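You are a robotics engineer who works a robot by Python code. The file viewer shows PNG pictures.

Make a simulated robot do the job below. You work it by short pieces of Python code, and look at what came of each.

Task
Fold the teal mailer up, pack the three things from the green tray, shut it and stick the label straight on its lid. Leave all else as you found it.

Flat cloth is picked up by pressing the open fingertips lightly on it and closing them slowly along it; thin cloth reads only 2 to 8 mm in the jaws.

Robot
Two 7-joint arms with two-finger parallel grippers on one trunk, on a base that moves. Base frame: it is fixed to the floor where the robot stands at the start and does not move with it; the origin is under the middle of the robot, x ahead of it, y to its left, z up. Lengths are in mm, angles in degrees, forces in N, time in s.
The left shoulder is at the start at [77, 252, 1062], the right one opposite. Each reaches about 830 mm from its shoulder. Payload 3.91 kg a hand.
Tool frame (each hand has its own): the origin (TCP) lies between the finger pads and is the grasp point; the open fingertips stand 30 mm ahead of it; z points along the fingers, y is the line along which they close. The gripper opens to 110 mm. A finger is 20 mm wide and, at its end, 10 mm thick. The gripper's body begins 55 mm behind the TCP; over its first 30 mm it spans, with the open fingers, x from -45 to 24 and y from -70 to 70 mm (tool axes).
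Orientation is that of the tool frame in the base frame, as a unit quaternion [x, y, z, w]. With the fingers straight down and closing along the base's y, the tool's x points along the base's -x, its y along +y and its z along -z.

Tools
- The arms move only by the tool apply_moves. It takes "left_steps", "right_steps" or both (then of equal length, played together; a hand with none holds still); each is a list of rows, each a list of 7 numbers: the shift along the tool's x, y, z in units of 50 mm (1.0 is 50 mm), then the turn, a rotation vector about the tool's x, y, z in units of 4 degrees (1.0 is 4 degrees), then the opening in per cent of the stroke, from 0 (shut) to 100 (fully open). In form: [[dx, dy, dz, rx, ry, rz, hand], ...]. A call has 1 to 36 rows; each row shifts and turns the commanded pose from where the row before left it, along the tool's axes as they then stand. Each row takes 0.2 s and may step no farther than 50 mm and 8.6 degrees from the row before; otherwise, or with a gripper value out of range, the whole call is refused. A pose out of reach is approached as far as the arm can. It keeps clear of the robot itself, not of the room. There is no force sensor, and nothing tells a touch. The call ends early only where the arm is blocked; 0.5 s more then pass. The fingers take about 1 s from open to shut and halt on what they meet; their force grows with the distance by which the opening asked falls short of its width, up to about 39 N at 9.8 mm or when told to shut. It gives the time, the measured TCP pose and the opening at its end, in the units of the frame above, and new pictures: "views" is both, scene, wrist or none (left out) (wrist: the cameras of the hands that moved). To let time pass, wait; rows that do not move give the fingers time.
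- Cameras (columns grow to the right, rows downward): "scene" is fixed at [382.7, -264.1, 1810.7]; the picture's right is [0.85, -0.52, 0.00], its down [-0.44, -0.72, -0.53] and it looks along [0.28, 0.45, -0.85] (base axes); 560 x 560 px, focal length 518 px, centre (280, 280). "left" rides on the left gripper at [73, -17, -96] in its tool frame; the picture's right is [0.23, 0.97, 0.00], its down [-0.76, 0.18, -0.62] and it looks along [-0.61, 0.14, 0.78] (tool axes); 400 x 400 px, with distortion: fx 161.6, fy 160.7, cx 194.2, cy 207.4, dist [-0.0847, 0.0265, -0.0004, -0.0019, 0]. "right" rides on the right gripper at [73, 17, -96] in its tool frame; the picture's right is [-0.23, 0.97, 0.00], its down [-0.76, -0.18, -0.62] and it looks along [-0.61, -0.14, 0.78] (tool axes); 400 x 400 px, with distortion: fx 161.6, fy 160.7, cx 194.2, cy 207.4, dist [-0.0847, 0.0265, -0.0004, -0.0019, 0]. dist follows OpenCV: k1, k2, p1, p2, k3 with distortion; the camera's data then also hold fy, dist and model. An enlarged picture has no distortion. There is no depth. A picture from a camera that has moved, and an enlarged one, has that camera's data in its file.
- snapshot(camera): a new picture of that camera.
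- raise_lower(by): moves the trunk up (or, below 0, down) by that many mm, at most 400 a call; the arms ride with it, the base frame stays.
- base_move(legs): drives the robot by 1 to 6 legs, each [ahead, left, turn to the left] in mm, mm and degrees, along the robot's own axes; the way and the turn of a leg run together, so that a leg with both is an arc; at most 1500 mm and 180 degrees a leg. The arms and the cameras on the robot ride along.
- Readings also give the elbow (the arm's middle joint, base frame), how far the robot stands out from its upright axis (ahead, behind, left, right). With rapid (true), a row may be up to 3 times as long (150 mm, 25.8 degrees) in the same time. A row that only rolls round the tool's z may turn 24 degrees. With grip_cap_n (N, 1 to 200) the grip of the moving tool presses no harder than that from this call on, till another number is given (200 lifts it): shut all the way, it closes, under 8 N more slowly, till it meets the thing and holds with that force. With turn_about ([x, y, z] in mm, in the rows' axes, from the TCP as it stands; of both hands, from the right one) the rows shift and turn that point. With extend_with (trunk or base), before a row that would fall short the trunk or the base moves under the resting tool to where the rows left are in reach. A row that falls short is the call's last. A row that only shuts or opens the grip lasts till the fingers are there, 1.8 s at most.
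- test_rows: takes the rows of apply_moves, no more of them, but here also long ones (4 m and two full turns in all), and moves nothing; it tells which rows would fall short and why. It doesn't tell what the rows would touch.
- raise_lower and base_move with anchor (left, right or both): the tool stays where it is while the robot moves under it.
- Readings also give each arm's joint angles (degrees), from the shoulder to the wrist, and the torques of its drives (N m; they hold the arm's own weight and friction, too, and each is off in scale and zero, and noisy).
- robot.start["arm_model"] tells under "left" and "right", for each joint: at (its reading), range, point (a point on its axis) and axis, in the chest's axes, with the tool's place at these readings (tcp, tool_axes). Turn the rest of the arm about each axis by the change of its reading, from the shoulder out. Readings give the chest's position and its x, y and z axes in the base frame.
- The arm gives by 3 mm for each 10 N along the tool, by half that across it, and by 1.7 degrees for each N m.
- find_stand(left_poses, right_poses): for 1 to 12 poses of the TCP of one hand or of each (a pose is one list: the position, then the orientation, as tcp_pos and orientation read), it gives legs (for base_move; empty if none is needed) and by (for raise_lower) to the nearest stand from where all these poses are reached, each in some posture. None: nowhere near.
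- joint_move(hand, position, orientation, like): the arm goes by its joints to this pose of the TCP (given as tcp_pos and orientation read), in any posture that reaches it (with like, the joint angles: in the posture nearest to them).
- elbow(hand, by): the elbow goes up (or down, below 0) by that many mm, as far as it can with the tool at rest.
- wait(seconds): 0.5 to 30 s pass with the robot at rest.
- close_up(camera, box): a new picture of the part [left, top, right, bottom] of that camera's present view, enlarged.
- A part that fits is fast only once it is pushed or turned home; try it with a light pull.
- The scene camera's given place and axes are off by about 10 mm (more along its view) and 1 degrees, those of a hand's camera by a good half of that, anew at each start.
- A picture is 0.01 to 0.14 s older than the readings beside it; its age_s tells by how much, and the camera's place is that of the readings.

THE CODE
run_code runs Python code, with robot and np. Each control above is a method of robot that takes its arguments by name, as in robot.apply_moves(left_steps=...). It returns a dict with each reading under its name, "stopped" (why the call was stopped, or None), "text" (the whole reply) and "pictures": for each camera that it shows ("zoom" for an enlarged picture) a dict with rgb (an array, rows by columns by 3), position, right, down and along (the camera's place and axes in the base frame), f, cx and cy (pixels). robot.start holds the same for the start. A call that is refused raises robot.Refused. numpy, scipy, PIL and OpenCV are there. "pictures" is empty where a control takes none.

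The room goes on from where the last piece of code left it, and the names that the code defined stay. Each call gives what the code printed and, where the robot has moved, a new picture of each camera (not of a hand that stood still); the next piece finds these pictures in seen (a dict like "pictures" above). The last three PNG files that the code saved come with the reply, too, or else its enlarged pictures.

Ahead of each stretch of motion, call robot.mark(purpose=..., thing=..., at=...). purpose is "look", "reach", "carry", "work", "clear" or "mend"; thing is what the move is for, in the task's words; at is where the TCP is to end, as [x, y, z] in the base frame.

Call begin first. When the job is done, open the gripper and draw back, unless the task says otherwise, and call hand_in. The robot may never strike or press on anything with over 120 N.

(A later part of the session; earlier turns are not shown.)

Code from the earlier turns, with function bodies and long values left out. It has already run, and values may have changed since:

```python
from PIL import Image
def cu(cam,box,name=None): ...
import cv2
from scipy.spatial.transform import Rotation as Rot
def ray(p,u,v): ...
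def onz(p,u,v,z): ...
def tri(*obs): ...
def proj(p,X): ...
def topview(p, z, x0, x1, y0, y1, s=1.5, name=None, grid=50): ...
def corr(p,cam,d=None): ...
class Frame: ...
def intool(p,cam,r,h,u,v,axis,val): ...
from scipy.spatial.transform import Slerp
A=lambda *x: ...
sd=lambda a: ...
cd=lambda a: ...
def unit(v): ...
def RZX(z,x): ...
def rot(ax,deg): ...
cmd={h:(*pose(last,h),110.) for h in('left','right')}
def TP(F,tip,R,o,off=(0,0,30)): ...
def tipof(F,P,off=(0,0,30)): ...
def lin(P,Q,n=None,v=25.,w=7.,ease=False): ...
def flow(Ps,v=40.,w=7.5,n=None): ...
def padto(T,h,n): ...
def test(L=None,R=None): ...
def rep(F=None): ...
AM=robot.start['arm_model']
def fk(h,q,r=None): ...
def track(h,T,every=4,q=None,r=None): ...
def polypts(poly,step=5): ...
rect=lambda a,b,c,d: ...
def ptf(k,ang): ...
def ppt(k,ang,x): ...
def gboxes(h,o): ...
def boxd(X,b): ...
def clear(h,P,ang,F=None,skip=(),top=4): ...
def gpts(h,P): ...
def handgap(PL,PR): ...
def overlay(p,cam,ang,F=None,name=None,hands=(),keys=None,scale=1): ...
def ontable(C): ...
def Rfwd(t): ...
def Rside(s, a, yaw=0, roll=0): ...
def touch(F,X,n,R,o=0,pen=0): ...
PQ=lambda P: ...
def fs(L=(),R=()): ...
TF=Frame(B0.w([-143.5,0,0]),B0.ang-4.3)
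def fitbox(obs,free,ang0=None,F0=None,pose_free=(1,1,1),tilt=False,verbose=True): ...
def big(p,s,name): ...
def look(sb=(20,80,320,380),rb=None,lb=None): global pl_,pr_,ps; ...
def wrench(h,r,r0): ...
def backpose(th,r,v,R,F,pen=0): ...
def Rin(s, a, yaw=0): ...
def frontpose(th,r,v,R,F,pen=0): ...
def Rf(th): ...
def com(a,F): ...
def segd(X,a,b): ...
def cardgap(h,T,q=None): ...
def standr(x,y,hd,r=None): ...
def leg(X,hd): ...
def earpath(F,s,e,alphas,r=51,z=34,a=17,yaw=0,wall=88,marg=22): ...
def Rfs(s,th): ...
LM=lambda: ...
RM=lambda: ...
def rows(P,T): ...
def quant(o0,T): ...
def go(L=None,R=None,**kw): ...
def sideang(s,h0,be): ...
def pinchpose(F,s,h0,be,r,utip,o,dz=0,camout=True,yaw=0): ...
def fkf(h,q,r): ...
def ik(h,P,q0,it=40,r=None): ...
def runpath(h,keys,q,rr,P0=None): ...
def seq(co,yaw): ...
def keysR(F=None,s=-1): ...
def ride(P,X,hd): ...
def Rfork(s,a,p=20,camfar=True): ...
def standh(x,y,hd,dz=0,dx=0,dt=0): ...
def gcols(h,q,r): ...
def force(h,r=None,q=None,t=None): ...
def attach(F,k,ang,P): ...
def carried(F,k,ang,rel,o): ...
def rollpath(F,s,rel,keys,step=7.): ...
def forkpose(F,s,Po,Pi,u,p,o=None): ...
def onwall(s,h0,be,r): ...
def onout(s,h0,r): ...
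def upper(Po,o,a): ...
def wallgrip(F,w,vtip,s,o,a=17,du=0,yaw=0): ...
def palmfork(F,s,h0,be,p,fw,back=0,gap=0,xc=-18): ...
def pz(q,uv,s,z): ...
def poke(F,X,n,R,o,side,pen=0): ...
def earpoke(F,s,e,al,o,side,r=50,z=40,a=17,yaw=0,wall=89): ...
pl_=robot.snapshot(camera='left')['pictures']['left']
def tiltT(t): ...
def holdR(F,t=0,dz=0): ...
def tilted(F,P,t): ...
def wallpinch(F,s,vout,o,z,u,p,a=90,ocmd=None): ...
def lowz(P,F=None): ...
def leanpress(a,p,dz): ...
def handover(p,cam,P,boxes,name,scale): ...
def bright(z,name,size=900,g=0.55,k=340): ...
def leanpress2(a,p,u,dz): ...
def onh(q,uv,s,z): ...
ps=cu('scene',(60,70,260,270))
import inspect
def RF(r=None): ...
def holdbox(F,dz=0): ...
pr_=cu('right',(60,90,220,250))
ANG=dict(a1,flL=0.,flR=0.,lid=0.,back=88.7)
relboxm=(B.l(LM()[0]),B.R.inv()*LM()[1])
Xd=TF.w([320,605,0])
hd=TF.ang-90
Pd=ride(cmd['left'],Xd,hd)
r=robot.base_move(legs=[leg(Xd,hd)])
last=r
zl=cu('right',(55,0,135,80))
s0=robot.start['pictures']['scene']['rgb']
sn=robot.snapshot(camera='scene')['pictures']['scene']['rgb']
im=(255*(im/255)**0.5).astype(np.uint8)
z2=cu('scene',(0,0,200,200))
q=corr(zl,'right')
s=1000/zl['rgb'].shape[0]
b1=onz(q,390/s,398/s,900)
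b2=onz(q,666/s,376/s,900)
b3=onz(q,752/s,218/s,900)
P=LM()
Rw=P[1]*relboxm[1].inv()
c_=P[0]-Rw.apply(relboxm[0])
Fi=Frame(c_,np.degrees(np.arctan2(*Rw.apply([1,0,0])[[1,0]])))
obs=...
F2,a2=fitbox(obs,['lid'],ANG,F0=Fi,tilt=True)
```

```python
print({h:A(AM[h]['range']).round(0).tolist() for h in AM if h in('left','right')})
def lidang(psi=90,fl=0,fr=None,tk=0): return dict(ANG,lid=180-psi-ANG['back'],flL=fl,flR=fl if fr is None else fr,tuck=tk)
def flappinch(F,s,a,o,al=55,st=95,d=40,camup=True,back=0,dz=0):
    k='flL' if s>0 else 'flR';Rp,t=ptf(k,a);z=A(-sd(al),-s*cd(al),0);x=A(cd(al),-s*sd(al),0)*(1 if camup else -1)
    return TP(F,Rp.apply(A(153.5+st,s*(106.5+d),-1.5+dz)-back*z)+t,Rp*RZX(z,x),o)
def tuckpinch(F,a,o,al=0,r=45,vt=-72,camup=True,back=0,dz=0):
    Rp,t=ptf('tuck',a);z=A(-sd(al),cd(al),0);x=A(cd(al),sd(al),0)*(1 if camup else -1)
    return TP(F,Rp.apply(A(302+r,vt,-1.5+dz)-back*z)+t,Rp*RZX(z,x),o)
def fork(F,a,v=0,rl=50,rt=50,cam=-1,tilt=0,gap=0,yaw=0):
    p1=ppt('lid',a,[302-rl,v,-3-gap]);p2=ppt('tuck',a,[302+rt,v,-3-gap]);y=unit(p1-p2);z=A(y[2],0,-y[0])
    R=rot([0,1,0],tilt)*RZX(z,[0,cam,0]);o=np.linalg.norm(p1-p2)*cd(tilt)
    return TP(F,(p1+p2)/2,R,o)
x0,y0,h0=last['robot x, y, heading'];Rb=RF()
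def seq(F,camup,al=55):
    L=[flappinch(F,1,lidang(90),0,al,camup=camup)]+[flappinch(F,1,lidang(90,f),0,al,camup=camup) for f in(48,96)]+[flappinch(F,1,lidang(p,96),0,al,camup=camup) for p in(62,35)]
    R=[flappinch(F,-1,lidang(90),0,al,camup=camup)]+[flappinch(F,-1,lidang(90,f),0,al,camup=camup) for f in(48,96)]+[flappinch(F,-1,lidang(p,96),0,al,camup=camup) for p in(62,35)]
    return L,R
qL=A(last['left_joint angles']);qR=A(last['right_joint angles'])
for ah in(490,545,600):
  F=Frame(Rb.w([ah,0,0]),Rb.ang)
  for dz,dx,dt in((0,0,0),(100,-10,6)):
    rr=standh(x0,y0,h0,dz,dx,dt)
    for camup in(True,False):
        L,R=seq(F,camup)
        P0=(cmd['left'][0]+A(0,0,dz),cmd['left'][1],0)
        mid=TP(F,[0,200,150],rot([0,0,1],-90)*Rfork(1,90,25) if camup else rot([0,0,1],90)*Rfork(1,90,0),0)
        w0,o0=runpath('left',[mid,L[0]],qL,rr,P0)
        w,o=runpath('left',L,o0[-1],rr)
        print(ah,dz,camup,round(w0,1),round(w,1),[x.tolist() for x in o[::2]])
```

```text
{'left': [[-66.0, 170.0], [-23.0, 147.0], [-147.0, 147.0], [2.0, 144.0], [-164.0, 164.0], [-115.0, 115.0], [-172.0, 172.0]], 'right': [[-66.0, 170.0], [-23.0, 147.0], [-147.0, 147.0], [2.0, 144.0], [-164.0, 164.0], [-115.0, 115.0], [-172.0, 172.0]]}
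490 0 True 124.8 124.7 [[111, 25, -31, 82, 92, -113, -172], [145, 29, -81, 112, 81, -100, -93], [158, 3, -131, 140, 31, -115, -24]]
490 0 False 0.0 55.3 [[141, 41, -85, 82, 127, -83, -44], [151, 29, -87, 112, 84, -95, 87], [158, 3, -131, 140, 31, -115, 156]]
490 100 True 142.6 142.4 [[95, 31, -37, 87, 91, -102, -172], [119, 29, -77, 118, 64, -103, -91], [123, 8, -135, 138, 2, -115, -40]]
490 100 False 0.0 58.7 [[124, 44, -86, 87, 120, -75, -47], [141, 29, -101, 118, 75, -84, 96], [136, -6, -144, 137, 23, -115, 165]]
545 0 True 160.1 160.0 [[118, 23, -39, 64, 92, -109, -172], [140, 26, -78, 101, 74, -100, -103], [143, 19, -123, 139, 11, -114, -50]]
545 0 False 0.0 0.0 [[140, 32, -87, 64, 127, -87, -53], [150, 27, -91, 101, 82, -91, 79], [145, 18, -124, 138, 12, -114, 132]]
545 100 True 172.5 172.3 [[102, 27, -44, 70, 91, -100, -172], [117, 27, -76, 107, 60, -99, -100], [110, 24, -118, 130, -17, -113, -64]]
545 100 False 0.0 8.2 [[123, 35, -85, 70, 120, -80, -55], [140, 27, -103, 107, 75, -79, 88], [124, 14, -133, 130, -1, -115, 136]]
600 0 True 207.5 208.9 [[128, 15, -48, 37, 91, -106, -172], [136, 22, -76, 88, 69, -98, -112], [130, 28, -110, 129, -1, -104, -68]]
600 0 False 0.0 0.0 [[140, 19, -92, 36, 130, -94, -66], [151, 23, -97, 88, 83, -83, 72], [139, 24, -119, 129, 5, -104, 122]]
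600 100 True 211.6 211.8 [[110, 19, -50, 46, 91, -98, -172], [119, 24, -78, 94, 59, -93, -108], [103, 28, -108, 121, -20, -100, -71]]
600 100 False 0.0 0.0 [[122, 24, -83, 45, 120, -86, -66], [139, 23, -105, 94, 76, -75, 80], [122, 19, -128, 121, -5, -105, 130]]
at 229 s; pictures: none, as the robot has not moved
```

```python
FP=dict(al=45,st=78,d=36,camup=False);TKP=dict(al=28,r=32,vt=-72,camup=False)
for ah in(545,575,600):
  F=Frame(Rb.w([ah,0,0]),Rb.ang)
  for dz,dx,dt in((0,0,0),(100,-10,6)):
    rr=standh(x0,y0,h0,dz,dx,dt)
    aa=[lidang(90,0,tk=55),lidang(90,48,tk=55),lidang(90,96,tk=55),lidang(68,96,tk=55),lidang(46,96,tk=55)]
    L=[flappinch(F,1,a,0,**FP) for a in aa];R=[flappinch(F,-1,a,0,**FP) for a in aa]
    P0=(cmd['left'][0]+A(0,0,dz),cmd['left'][1],0)
    w0,o0=runpath('left',[TP(F,[0,200,150],rot([0,0,1],90)*Rfork(1,90,0),0),L[0]],qL,rr,P0)
    w,o=runpath('left',L,o0[-1],rr);print(ah,dz,'L',round(w0,1),round(w,1),[x.tolist() for x in o[::2]])
    T=[tuckpinch(F,lidang(90,tk=t),0,**TKP) for t in(0,55,110)]
    P0=(cmd['right'][0]+A(0,0,dz),cmd['right'][1],0)
    w,o=runpath('right',T+R,qR,rr,P0);print('     R',round(w,1),[x.tolist() for x in o[:4]+o[-1:]])
    K=[fork(F,lidang(p,90,tk=t),-15,cam=-1) for p,t in((46,55),(44,108),(28,108),(18,100))]
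    for cam in(-1,1):
        K=[fork(F,lidang(p,90,tk=t),-15,cam=cam) for p,t in((46,55),(44,108),(28,108),(18,100))]
        w2,o2=runpath('right',K,o[-1],rr,R[-1]);print('     fork',cam,round(w2,1),[x.tolist() for x in o2[:2]+o2[-1:]])
F=Frame(Rb.w([575,0,0]),Rb.ang)
for a in aa+[lidang(90,80,tk=55),lidang(90,96,tk=65)]: print(clear('left',flappinch(F,1,a,3,**FP),a,F=F,skip=[('tip','flL'),('fing','flL')],top=3))
for t in(0,30,55,80,110): a=lidang(90,tk=t);print(clear('right',tuckpinch(F,a,3,**TKP),a,F=F,skip=[('tip','tuck'),('fing','tuck')],top=3))
for p,t in((46,55),(44,108),(28,108),(18,100)):
    a=lidang(p,90,tk=t);P=fork(F,a,-15);print(p,t,round(P[2]),tipof(F,P).round(0),(F.R.inv()*P[1]).apply([0,0,1]).round(2),clear('right',P,a,F=F,skip=[('tip','tuck'),('tip','lid')],top=3))
```

```text
545 0 L 0.0 0.0 [[135, 37, -84, 68, 132, -80, -56], [149, 28, -94, 110, 70, -88, 87], [145, 20, -122, 135, 14, -109, 128]]
     R 0.0 [[130, 29, -63, 62, 130, -80, -48], [118, 45, -59, 100, 108, -45, -73], [91, 45, -45, 110, 107, -20, -137], [128, 36, -71, 67, 123, -86, -53], [145, 21, -121, 136, 13, -109, 127]]
     fork -1 0.0 [[149, 3, -98, 56, 132, -110, -33], [154, 13, -97, 86, 111, -89, -19], [149, 17, -96, 113, 83, -85, 6]]
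     fork 1 44.1 [[152, 2, -104, 56, 137, -108, 144], [158, 12, -103, 86, 115, -85, 160], [154, 17, -101, 113, 85, -80, 172]]
545 100 L 0.0 0.0 [[116, 38, -82, 71, 126, -74, -60], [133, 28, -100, 114, 57, -84, 95], [121, 19, -126, 127, -4, -112, 127]]
     R 0.0 [[112, 32, -62, 69, 126, -74, -53], [97, 46, -57, 103, 104, -39, -81], [65, 36, -33, 106, 110, -27, -157], [107, 36, -63, 71, 113, -82, -56], [108, 27, -113, 128, -16, -109, 111]]
     fork -1 0.0 [[137, 5, -107, 64, 130, -97, -34], [147, 12, -112, 93, 110, -72, -16], [148, 10, -119, 115, 77, -64, 18]]
     fork 1 76.1 [[137, 5, -105, 64, 129, -98, 146], [148, 11, -114, 93, 112, -71, 163], [146, 12, -117, 115, 76, -67, 172]]
575 0 L 0.0 0.0 [[135, 31, -85, 56, 133, -84, -61], [149, 27, -97, 104, 70, -84, 84], [142, 23, -119, 130, 10, -104, 123]]
     R 0.0 [[131, 23, -64, 49, 130, -84, -54], [118, 42, -59, 93, 111, -47, -79], [91, 40, -42, 103, 110, -25, -143], [129, 30, -72, 55, 123, -88, -58], [140, 24, -117, 131, 8, -104, 121]]
     fork -1 0.0 [[148, -3, -102, 41, 131, -114, -42], [154, 11, -101, 79, 113, -88, -25], [151, 17, -100, 108, 83, -81, 2]]
     fork 1 29.4 [[150, -3, -107, 41, 136, -112, 137], [157, 10, -105, 79, 116, -85, 154], [151, 17, -100, 108, 84, -80, 172]]
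575 100 L 0.0 0.0 [[116, 33, -80, 60, 125, -78, -65], [132, 27, -101, 107, 57, -81, 91], [120, 21, -123, 122, -6, -106, 124]]
     R 0.0 [[113, 26, -61, 57, 125, -78, -58], [97, 42, -56, 96, 106, -42, -86], [67, 31, -31, 99, 111, -32, -161], [108, 30, -62, 59, 111, -85, -61], [102, 29, -105, 123, -19, -101, 105]]
     fork -1 0.0 [[134, 1, -104, 52, 126, -103, -39], [143, 11, -110, 85, 108, -75, -21], [147, 10, -120, 110, 78, -62, 13]]
     fork 1 52.0 [[134, 1, -103, 52, 126, -103, 141], [143, 11, -111, 85, 109, -75, 159], [136, 15, -108, 110, 71, -74, 172]]
600 0 L 0.0 0.0 [[135, 25, -87, 43, 134, -87, -67], [150, 25, -100, 98, 71, -80, 81], [140, 24, -118, 126, 8, -100, 120]]
     R 0.0 [[134, 16, -65, 32, 130, -89, -61], [119, 39, -60, 86, 113, -48, -84], [91, 36, -41, 96, 113, -28, -148], [131, 24, -74, 42, 123, -92, -64], [139, 25, -117, 126, 7, -100, 119]]
     fork -1 34.6 [[146, -14, -108, 17, 131, -115, -55], [156, 8, -107, 72, 116, -85, -30], [153, 16, -104, 103, 85, -76, -2]]
     fork 1 30.6 [[146, -14, -113, 18, 135, -115, 125], [157, 7, -109, 72, 119, -84, 149], [155, 15, -106, 103, 87, -74, 172]]
600 100 L 0.0 0.0 [[117, 27, -79, 47, 125, -82, -70], [132, 26, -102, 102, 58, -77, 88], [120, 21, -123, 118, -5, -101, 125]]
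     R 0.0 [[115, 20, -61, 44, 124, -82, -64], [98, 39, -55, 89, 108, -45, -90], [69, 27, -29, 92, 111, -36, -164], [110, 24, -61, 47, 109, -88, -67], [100, 30, -101, 118, -19, -96, 103]]
     fork -1 0.0 [[132, -4, -104, 39, 125, -107, -46], [142, 9, -111, 79, 109, -76, -26], [147, 9, -122, 105, 80, -59, 9]]
     fork 1 29.4 [[130, -4, -99, 39, 120, -108, 135], [139, 10, -107, 79, 105, -79, 155], [127, 17, -99, 105, 66, -81, 172]]
[(13.9, 'car+1', 'flL'), (13.9, 'car-1', 'flL'), (27.5, 'tip+1', 'lid')]
[(13.9, 'car+1', 'flL'), (13.9, 'car-1', 'flL'), (27.5, 'tip+1', 'lid')]
[(11.0, 'body', 'tuck'), (13.8, 'body2', 'tuck'), (13.9, 'car+1', 'flL')]
[(11.0, 'body', 'tuck'), (13.8, 'body2', 'tuck'), (13.9, 'car+1', 'flL')]
[(11.0, 'body', 'tuck'), (11.9, 'body', 'front'), (12.5, 'body', 'outL')]
[(13.9, 'car+1', 'flL'), (13.9, 'car-1', 'flL'), (19.2, 'body', 'tuck')]
[(-1.1, 'body', 'tuck'), (13.9, 'car+1', 'flL'), (13.9, 'car-1', 'flL')]
[(21.7, 'tip+1', 'lid'), (21.7, 'tip-1', 'lid'), (28.2, 'car+1', 'tuck')]
[(21.7, 'tip+1', 'lid'), (21.7, 'tip-1', 'lid'), (28.2, 'car+1', 'tuck')]
[(21.7, 'tip+1', 'lid'), (21.7, 'tip-1', 'lid'), (28.2, 'car+1', 'tuck')]
[(21.7, 'tip+1', 'lid'), (21.7, 'tip-1', 'lid'), (28.2, 'car+1', 'tuck')]
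[(16.3, 'tip+1', 'lid'), (20.9, 'tip-1', 'lid'), (22.4, 'body', 'flR')]
46 55 90 [-32. -15. 162.] [-0.32  0.   -0.95] [(24.0, 'fing-1', 'lid'), (24.1, 'fing+1', 'tuck'), (43.8, 'fing+1', 'lid')]
44 108 61 [-22. -15. 140.] [ 0.17 -0.   -0.98] [(15.9, 'fing-1', 'lid'), (16.0, 'fing+1', 'tuck'), (29.1, 'fing+1', 'lid')]
28 108 61 [-36. -15. 110.] [ 0.44  0.   -0.9 ] [(15.5, 'tip+1', 'front'), (15.9, 'fing-1', 'lid'), (16.0, 'fing+1', 'tuck')]
18 100 67 [-44. -15.  90.] [ 0.53  0.   -0.85] [(-4.3, 'tip+1', 'front'), (17.4, 'fing+1', 'tuck'), (17.4, 'fing-1', 'lid')]
at 229 s; pictures: none, as the robot has not moved
```

```python
pt=cu('scene',(280,10,420,150));big(pt,1.8,'a.png')
im=topview(TF.cam(corr(pt,'scene')),13,680,930,-150,250,s=2.5,name='b.png',grid=50)
print(pt['rgb'].shape)
```

```text
(560, 560, 3)
at 229 s; pictures: a.png, b.png
```

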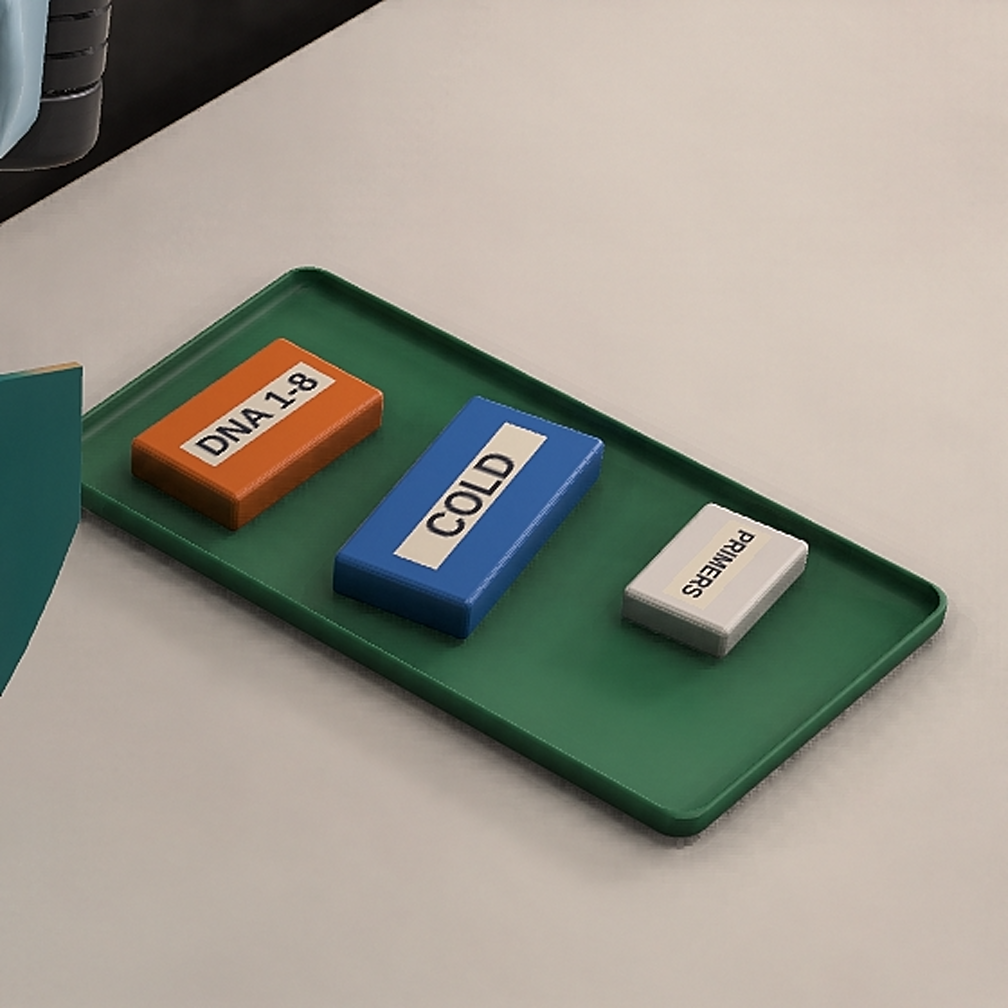

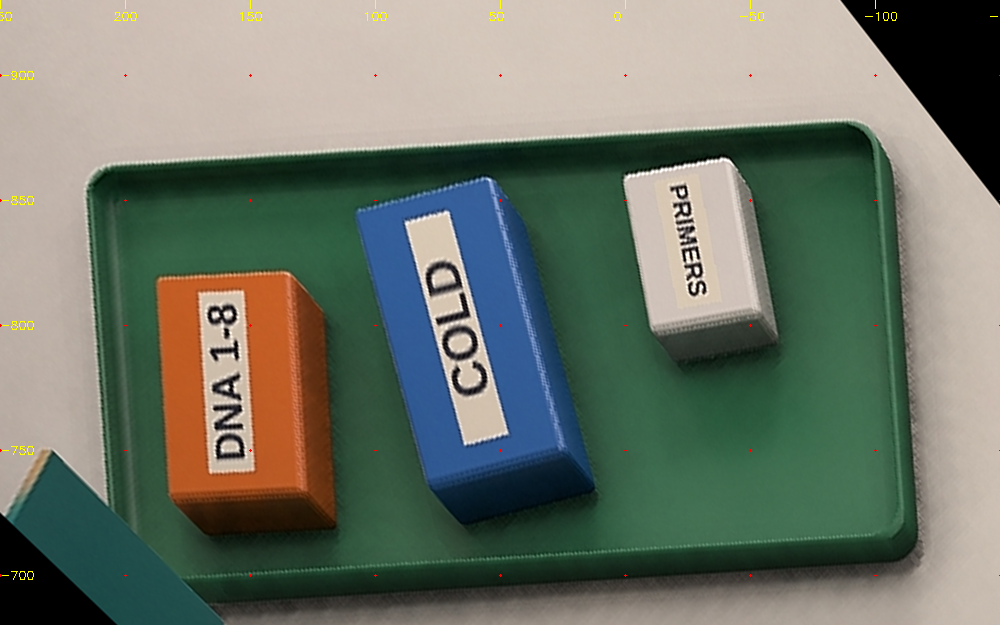

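```python
q=corr(pt,'scene')
TH={}
for n,top,bot in(('DNA',[(133,440),(280,337),(384,393),(236,497)],(236,530)),('COLD',[(334,558),(477,395),(605,442),(469,604)],(466,639)),('PRIMERS',[(623,592),(712,501),(810,542),(726,634)],(724,658))):
    b=onz(q,bot[0]/1.8,bot[1]/1.8,903);o,d=ray(q,top[3][0]/1.8,top[3][1]/1.8);t=((b-o)[:2]@d[:2])/(d[:2]@d[:2]);z=(o+t*d)[2]
    C=A([TF.l(onz(q,u/1.8,v/1.8,z)) for u,v in top]);c=C.mean(0);e1=(C[1]-C[0]+C[2]-C[3])/2;e2=(C[0]-C[3]+C[1]-C[2])/2
    an=np.degrees(np.arctan2(e1[1],e1[0]));TH[n]=dict(c=c,l=np.linalg.norm(e1),w=np.linalg.norm(e2),a=an,h=z-903)
    print(n,c.round(1),'len %.1f wid %.1f ang %.1f/%.1f h %.1f'%(TH[n]['l'],TH[n]['w'],an,np.degrees(np.arctan2(e2[1],e2[0]))-90,z-903))
def pickpose(n,cam,lean,o,z=3,off=0,roll=0):
    t=TH[n];F=Frame(TF.w([t['c'][0],t['c'][1],0]),TF.ang+t['a'])
    # lean>0: wrist toward -u (the robot's middle); cam=+1: camera toward +u
    R=rot([1,0,0],roll)*RZX([sd(lean),0,-cd(lean)],[cam,0,0]);return TP(F,[off,0,z+10*abs(sd(lean))],R,o)
for dz,dx,dt in((0,0,0),(100,-10,6)):
  rr=standh(x0,y0,h0,dz,dx,dt)
  for n in TH:
    for cam in(1,-1):
      out=[]
      for lean in(0,12,25):
        P=pickpose(n,cam,lean,70);q0=A([130,20,-90,70,90,-95,-20 if cam>0 else 150]);qq,e,pts=ik('left',P,q0,80,rr);out.append((lean,round(e),qq.round(0).astype(int).tolist()))
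      print(dz,n,cam,out,TF.l(pts[3]).round(0))
```

```text
DNA [774.7 156.3  14.6] len 87.4 wid 53.0 ang 3.3/3.2 h 14.6
COLD [794.8  63.3  15.5] len 113.8 wid 55.9 ang 14.7/15.1 h 15.5
PRIMERS [835.3 -24.8  10.5] len 65.3 wid 43.0 ang 10.7/10.8 h 10.5
0 DNA 1 [(0, 0, [138, 75, -98, 103, 96, -96, -61]), (12, 0, [147, 71, -109, 107, 89, -99, -54]), (25, 0, [150, 65, -116, 111, 82, -103, -47])] [860. 402. 225.]
0 DNA -1 [(0, 0, [138, 75, -98, 103, 96, -96, 119]), (12, 0, [147, 71, -109, 107, 89, -99, 126]), (25, 0, [150, 65, -116, 111, 82, -103, 133])] [860. 402. 225.]
0 COLD 1 [(0, 0, [136, 60, -101, 77, 96, -93, -60]), (12, 0, [144, 55, -113, 80, 93, -94, -56]), (25, 0, [148, 49, -123, 81, 89, -96, -51])] [804. 329. 248.]
0 COLD -1 [(0, 0, [137, 60, -101, 77, 97, -93, 120]), (12, 0, [144, 55, -113, 80, 93, -94, 125]), (25, 0, [148, 48, -123, 81, 89, -96, 129])] [804. 329. 248.]
0 PRIMERS 1 [(0, 0, [130, 38, -94, 30, 93, -95, -89]), (12, 0, [132, 38, -103, 39, 88, -94, -81]), (25, 0, [135, 35, -113, 44, 84, -94, -75])] [742. 267. 213.]
0 PRIMERS -1 [(0, 0, [130, 38, -94, 30, 92, -95, 91]), (12, 0, [132, 38, -102, 39, 88, -94, 99]), (25, 0, [135, 35, -113, 44, 84, -94, 105])] [742. 267. 213.]
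100 DNA 1 [(0, 0, [116, 74, -96, 102, 89, -84, -61]), (12, 0, [119, 70, -101, 106, 79, -89, -52]), (25, 0, [128, 64, -115, 108, 73, -93, -43])] [857. 393. 285.]
100 DNA -1 [(0, 0, [116, 74, -96, 102, 89, -84, 119]), (12, 0, [119, 70, -101, 106, 79, -89, 128]), (25, 0, [128, 64, -115, 108, 73, -93, 137])] [857. 393. 285.]
100 COLD 1 [(0, 0, [115, 59, -95, 75, 91, -84, -61]), (12, 0, [118, 55, -100, 77, 83, -89, -54]), (25, 0, [122, 49, -109, 78, 78, -93, -48])] [806. 323. 276.]
100 COLD -1 [(0, 0, [115, 59, -95, 75, 91, -84, 119]), (12, 0, [118, 55, -100, 77, 83, -89, 126]), (25, 0, [122, 49, -109, 78, 78, -93, 132])] [806. 323. 276.]
100 PRIMERS 1 [(0, 0, [113, 33, -93, 21, 93, -86, -93]), (12, 0, [115, 35, -98, 33, 85, -85, -82]), (25, 0, [116, 33, -105, 38, 78, -87, -74])] [728. 263. 252.]
100 PRIMERS -1 [(0, 0, [113, 33, -93, 21, 93, -86, 87]), (12, 0, [115, 35, -98, 33, 85, -85, 98]), (25, 0, [116, 33, -105, 38, 78, -87, 106])] [728. 263. 252.]
at 229 s; pictures: none, as the robot has not moved
```

```python
pics={k:v for k,v in globals().items() if isinstance(v,dict) and 'rgb' in v and 'position' in v}
for k,v in list(globals().items()):
    if isinstance(v,dict) and 'pictures' in v and isinstance(v['pictures'],dict):
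        for c_,p_ in v['pictures'].items(): pics[k+'.'+c_]=p_
for c_,p_ in robot.start['pictures'].items(): pics['start.'+c_]=p_
tgt=TF.w([900,450,120]);ims=[]
for k,p_ in pics.items():
    try:
        dep=(tgt-A(p_['position']))@A(p_['along'])
        uv=proj(p_,tgt[None])[0];H_,W_=np.asarray(p_['rgb']).shape[:2]
        if dep>0.5*np.linalg.norm(tgt-A(p_['position'])) and -40<uv[0]<W_+40 and -40<uv[1]<H_+40 and W_==400: print(k,uv.round(0),TF.l(A(p_['position'])).round(0),round(p_['f']));ims.append(k)
    except Exception as e: pass
print(len(pics))
if ims:
    t=[cv2.putText(np.ascontiguousarray(np.asarray(pics[k]['rgb']).astype(np.uint8)),k,(5,390),0,0.6,(255,0,0),2) for k in ims[:9]]
    while len(t)%3: t.append(np.zeros_like(t[0]))
    Image.fromarray(np.concatenate([np.concatenate(t[i:i+3],1) for i in range(0,len(t),3)],0)).save('a.png')
```

```text
p2 [266. 335.] [ 28.  68. 106.] 162
start.left [290. 358.] [-184.  -42.  236.] 162
53
at 229 s; pictures: a.png
```

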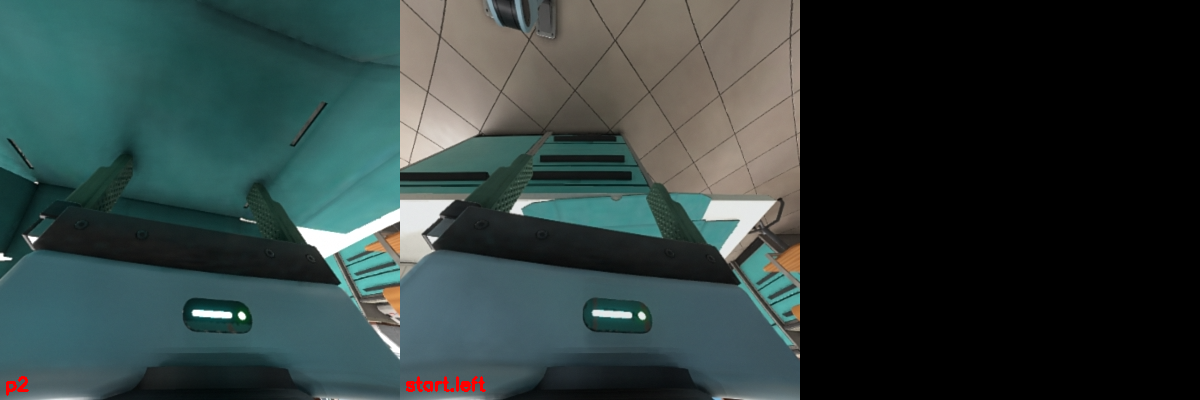

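```python
c=cmd['left'];fw=Rb.R.apply([1,0,0])
Pd=(c[0]+9*fw+A(0,0,-49.6),c[1],0.)
T=flow([c,(c[0]+7*fw+A(0,0,-30),c[1],0.),Pd],v=16)
robot.mark(purpose='carry',thing='teal mailer',at=[float(x) for x in Pd[0]])
r=go(L=T);print(force('left'))
look(sb=(120,10,320,210))
P=LM();Rw=P[1]*relboxm[1].inv();c_=P[0]-Rw.apply(relboxm[0]);print(TF.l(c_))
Fi=Frame(A(c_[0],c_[1],903.),F2.ang)
overlay(ps,'scene',ANG,Fi,'a.png',scale=1.6)
```

```text
left tip [365.6  20.8  12.7] err [-1.2  1.   0.7] rot [0.  0.  0.1] open 8.7 J [ 116   32  -72  108   67  -98 -111] elb [645. 218. 134.]
right tip [-107.8   36.4  188.6] err [ 0.2 -0.   0.1] rot [0. 0. 0.] open 49.8 J [ 121   81  -58  121   84  -65 -157] elb [-339.  420.  172.]
t 230.5 chest [581.7, 1084.5, 1073.7]
(array([-0.1, -3. , -5.5]), array([ 3.44, -0.54, -0.07,  1.37, -0.45,  0.07,  0.23]))
[334.14  56.44   1.43]
at 231 s; pictures: scene, left, a.png
```

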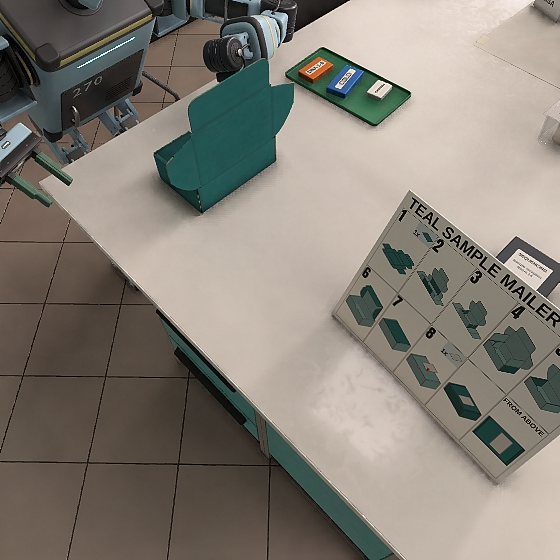

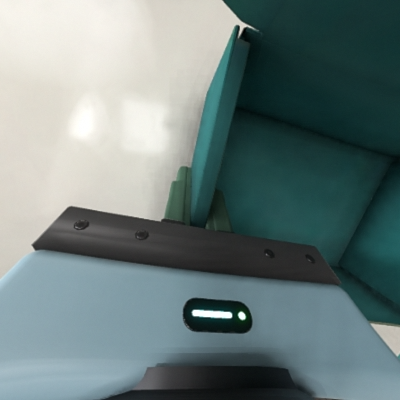

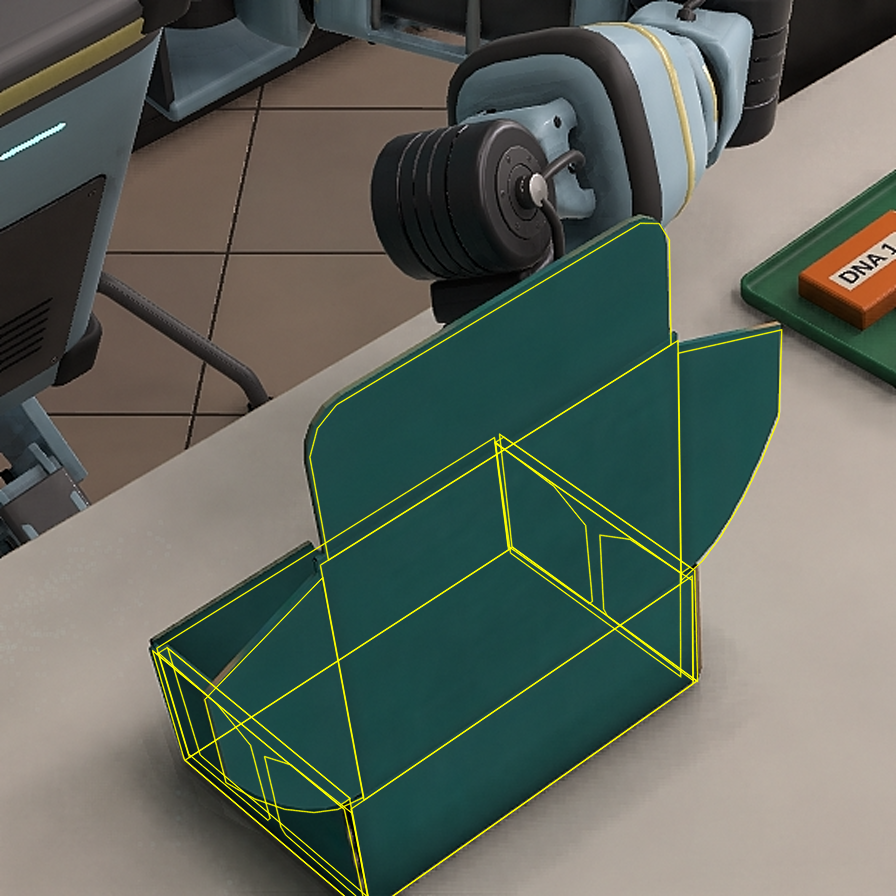

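```python
B=Fi
c=cmd['left'];dn=A(0,0,-1.)
robot.mark(purpose='clear',thing='teal mailer',at=[float(x) for x in c[0]+A(0,0,140)])
r=go(L=[(c[0]+dn,c[1],0.),(c[0]+dn,c[1],32.),(c[0]+dn,c[1],32.)])
r=robot.raise_lower(by=140);last=r;print(r['stopped'],r['chest position'],r['chest axes'],r['trunk travel left (down, up)'])
cmd['left']=(*LM()[:2],32.);cmd['right']=(*RM()[:2],50.)
rep()
look(sb=(120,30,320,230),rb=(0,0,400,400),lb=(0,0,400,400))
```

```text
left tip [  4.1 117.5  12.3] err [-0.9 -1.2  1.4] rot [-0.2  0.2  0. ] open 31.9 J [ 116   32  -72  108   67  -98 -111] elb [-194.  395.  134.]
right tip [  -8.6 -355.8  188.5] err [-0.   0.2  0. ] rot [0. 0. 0.] open 49.8 J [ 121   81  -58  121   84  -65 -157] elb [-391. -590.  172.]
t 231.4 chest [581.7, 1084.6, 1073.8]
None [571.5, 1122.9, 1216.6] [[0.2431, -0.9198, -0.3081], [0.9668, 0.2555, 0.0001], [0.0786, -0.2979, 0.9514]] [-466.0, 49.0]
left tip [  5.5 118.7 150.5] err [0. 0. 0.] rot [0. 0. 0.] open 31.9 J [  97   29  -68   99   62  -98 -119] elb [-225.  376.  261.]
right tip [  -8.3 -355.1  327.4] err [0. 0. 0.] rot [0. 0. 0.] open 49.8 J [  84   70  -34  115   77  -72 -161] elb [-380. -573.  280.]
t 233.6 chest [571.5, 1122.9, 1216.6]
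at 234 s; pictures: scene, right, left, a.png, b.png, c.png
```

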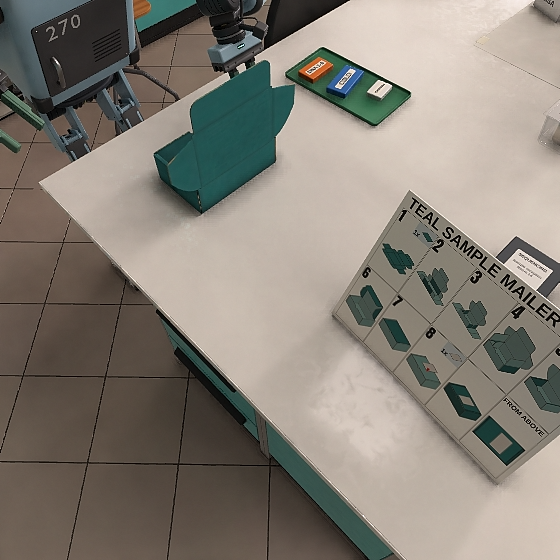

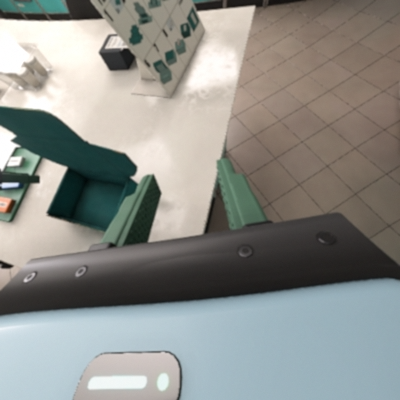

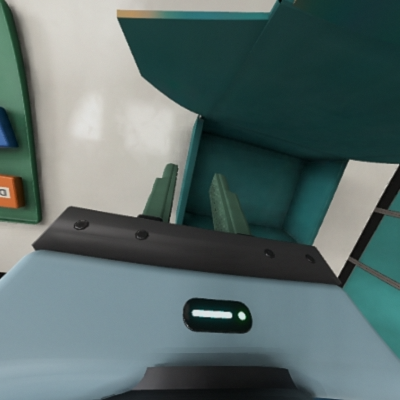

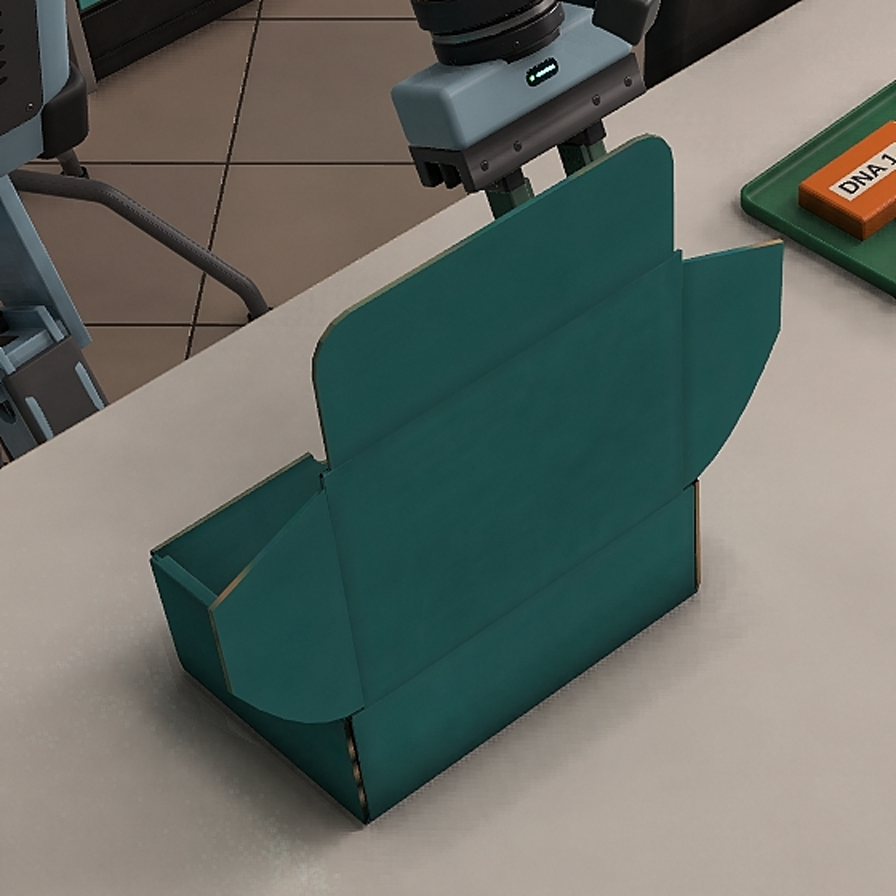

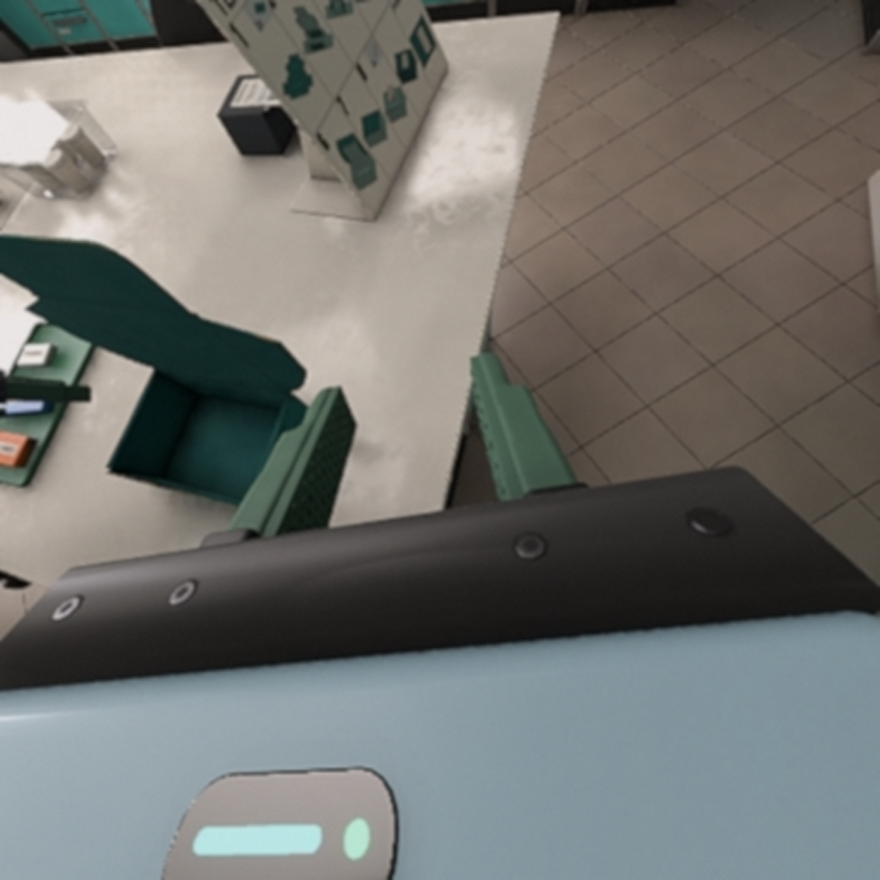

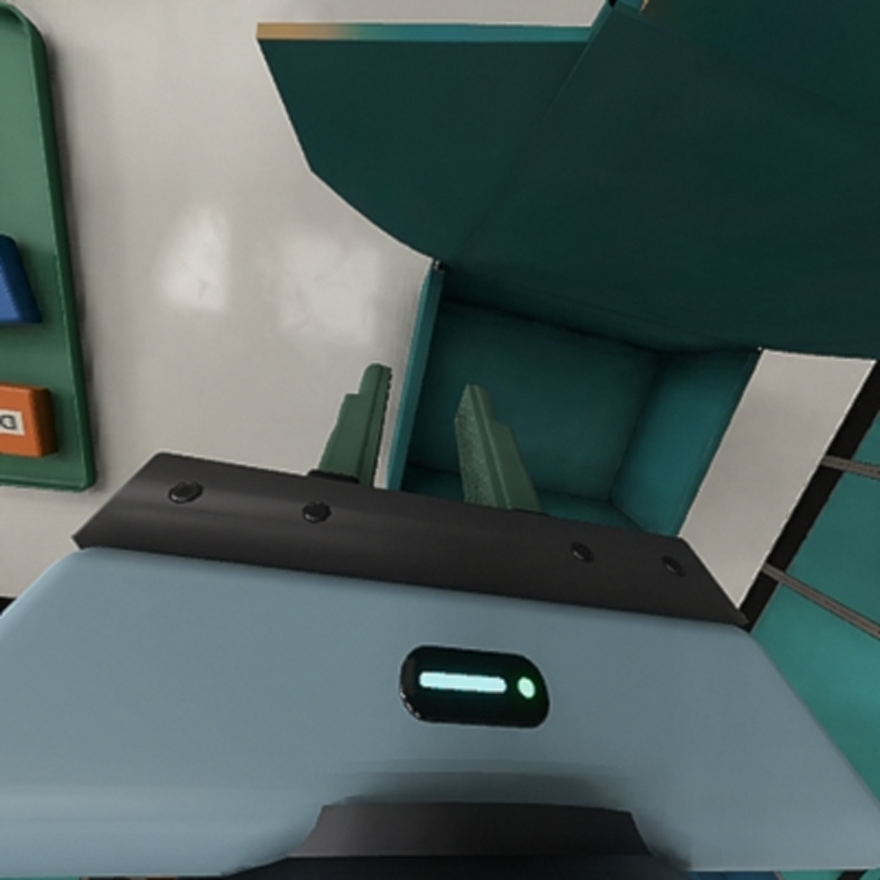

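```python
obs=[('scene',ps,1.6,{('back',77,-115,-3):(366,824),('back',77,115,-3):(699,590),('flR',271,-175,-3):(217,610),('flR',219,-175.5,-3):(233,693),('flL',271,176,-3):(783,243),'O':(152,558),('lid',302,-106.5,-3):(326,476),('lid',302,106.5,-3):(682,252)}),
('left',pl_,2.2,{('flL',271,176,0):(258,39),('flL',219,176,0):(311,171),'BR':(762,349)}),
('right',pr_,2.2,{'FL':(108,467)})]
B,a2=fitbox(obs,['back','lid'],ANG,F0=B)
ANG=a2
qr=corr(pr_,'right')
for uv in((558,13),(400,22),(0,62),(500,260)): print(TF.l(onz(qr,uv[0]/2.2,uv[1]/2.2,900)).round(0))
zl=cu('right',(85,15,152,82));big(zl,2.5,'a.png')
overlay(pl_,'left',ANG,B,'b.png',scale=2.2,hands=[('left',LM())])
zz=cu('right',(0,0,300,300));bright(zz,'c.png',1000)
```

```text
s ('back', 77, -115, -3) 4.1; s ('back', 77, 115, -3) 1.5; s ('flR', 271, -175, -3) 2.1; s ('flR', 219, -175.5, -3) 0.6; s ('flL', 271, 176, -3) 2.3; s O 2.1; s ('lid', 302, -106.5, -3) 0.3; s ('lid', 302, 106.5, -3) 1.0; l ('flL', 271, 176, 0) 2.8; l ('flL', 219, 176, 0) 2.4; l BR 2.4; r FL 3.1; 
frame in TF [335.6  56.    0. ] yaw -89.45 dz,pitch,roll [0. 0. 0.] {'back': 88.6, 'front': 89.0, 'lid': -0.3, 'flR': 0.0, 'flL': 0.0, 'beL': 90.0, 'beR': 90.0, 'outR': 90.0, 'outL': 90.0, 'feL': 90.0, 'feR': 90.0, 'spR': 90.0, 'inR': 90.0, 'spL': 90.0, 'inL': 90.0}
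[   2. -988.   -3.]
[  359. -1007.    -3.]
[1730. -993.   -3.]
[  -0. -345.   -3.]
at 234 s; pictures: a.png, b.png, c.png
```

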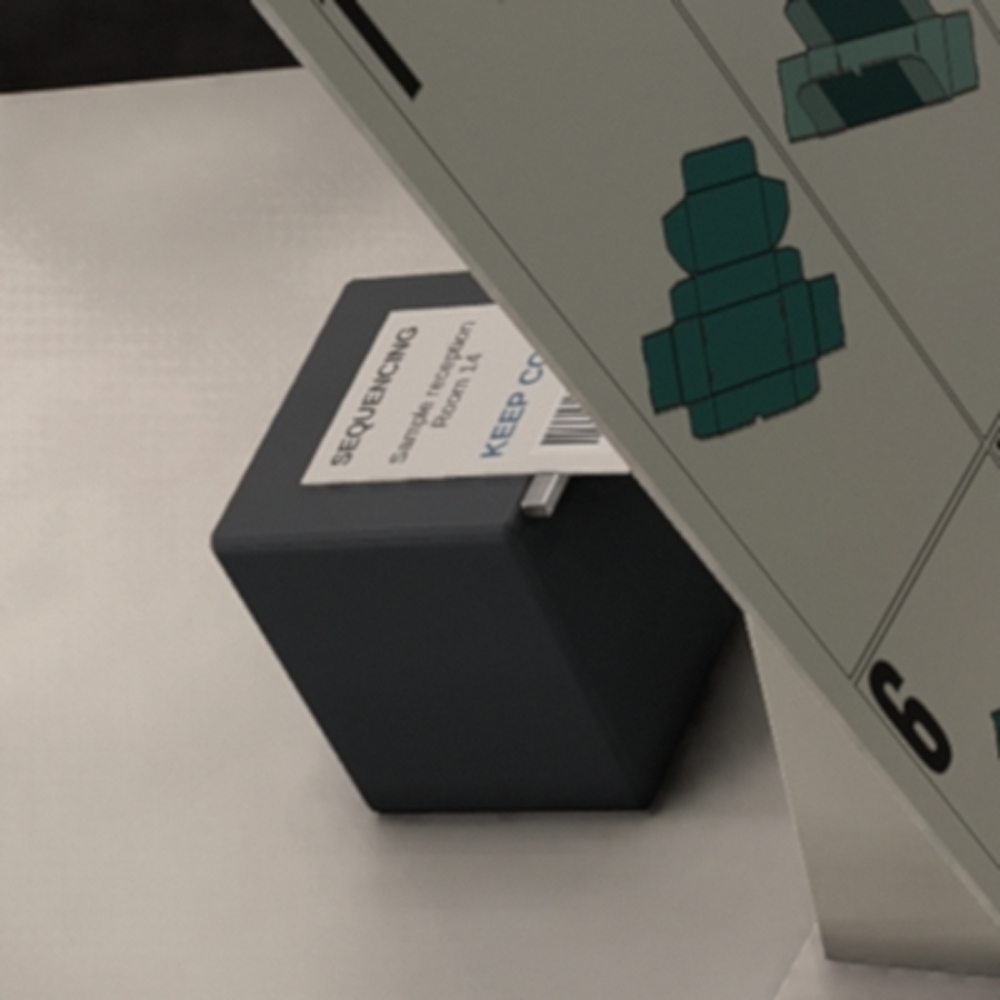

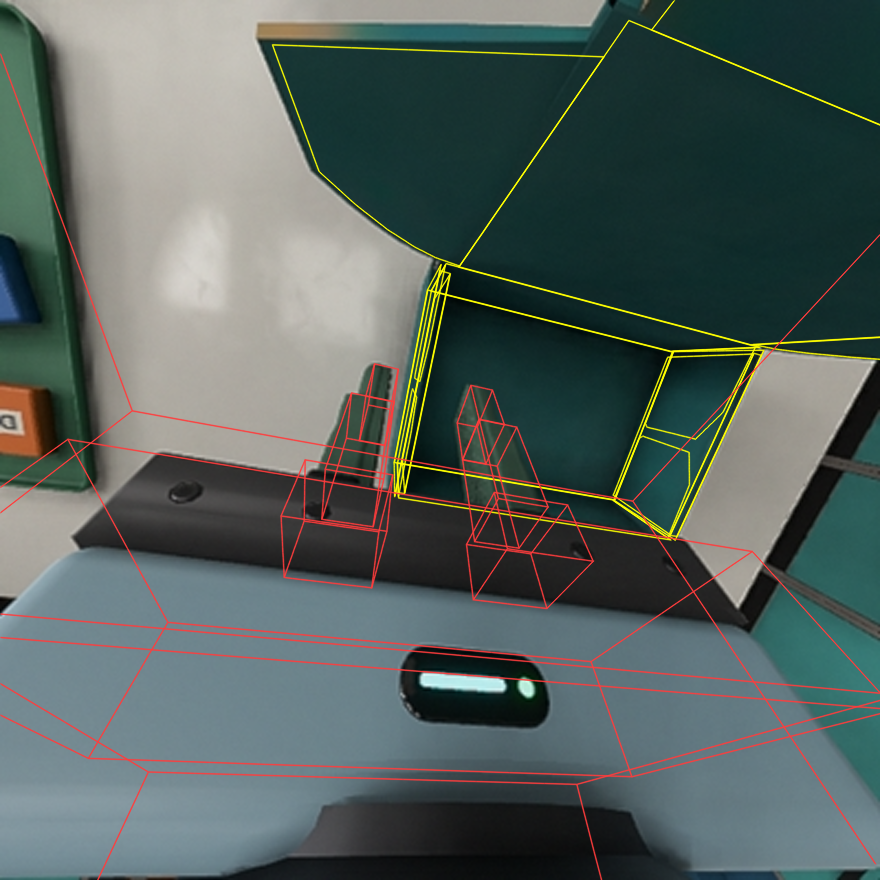

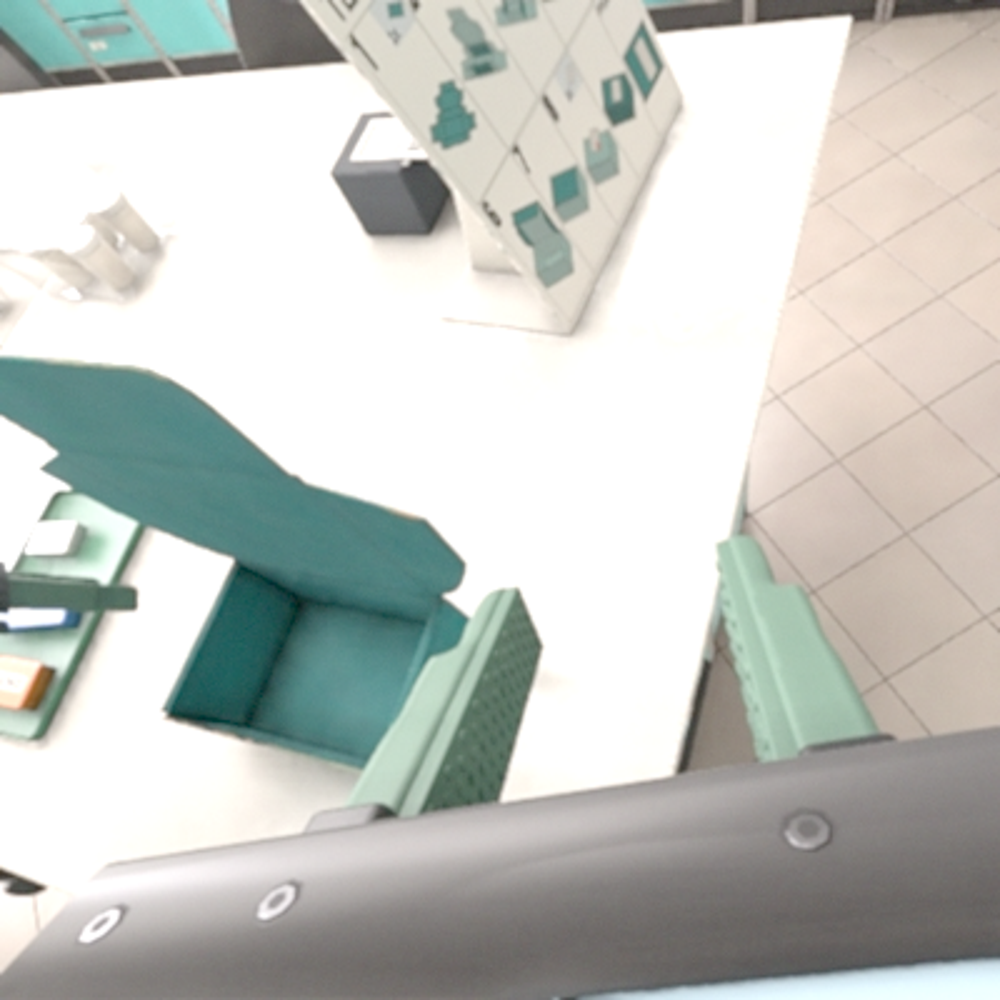

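```python
Pg=pickpose('PRIMERS',1,23,62,z=1.5,off=-14)
Pp=(Pg[0]+A(0,0,42),Pg[1],62.)
c=cmd['left']
def slerp(Ra,Rb_,t): return Slerp([0,1],Rot.concatenate([Ra,Rb_]))(t)
k1=TP(B,[0,250,140],B.R.inv()*slerp(c[1],Pg[1],0.35),45)
k2=(Pg[0]+B.R.apply([-8,-45,85]),slerp(c[1],Pg[1],0.9),62.)
T=flow([c,k1,k2,Pp],v=45,w=8)
print(len(T),min(clear('left',P,ANG,top=1)[0] for P in T))
qq=A(last['left_joint angles'])
for i,P in enumerate(T+[Pg]):
    qq,e,pts=ik('left',P,qq,20)
    if i%3==0 or i>=len(T)-1: print(i,qq.round(0),round(e,1),TF.l(pts[3]).round(0))
print(test(L=T+[Pg]))
```

```text
16 (46.5, 'tip+1', 'table')
0 [ 100.   32.  -72.  101.   64.  -97. -113.] 0.0 [723. 291. 276.]
3 [108.  39. -83. 103.  68. -95. -98.] 0.0 [760. 313. 309.]
6 [113.  43. -91.  96.  71. -94. -86.] 0.0 [777. 326. 329.]
9 [114.  40. -96.  78.  72. -93. -79.] 0.0 [765. 317. 332.]
12 [111.  33. -98.  52.  73. -91. -78.] 0.0 [730. 293. 317.]
15 [103.  15. -97.   3.  75. -83. -91.] 10.7 [631. 257. 274.]
16 [ 99.  15. -97.   3.  75. -79. -90.] 15.7 [630. 260. 253.]
left hand would fall short: row 16, 17 (row 16: the arm is stretched; short by 13.0 mm and 2.0 degrees; the last pose is in reach with the trunk moved by -50.0 mm; with extend_with the robot looks for a place from which the rows are in reach)
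at 234 s; pictures: scene
```

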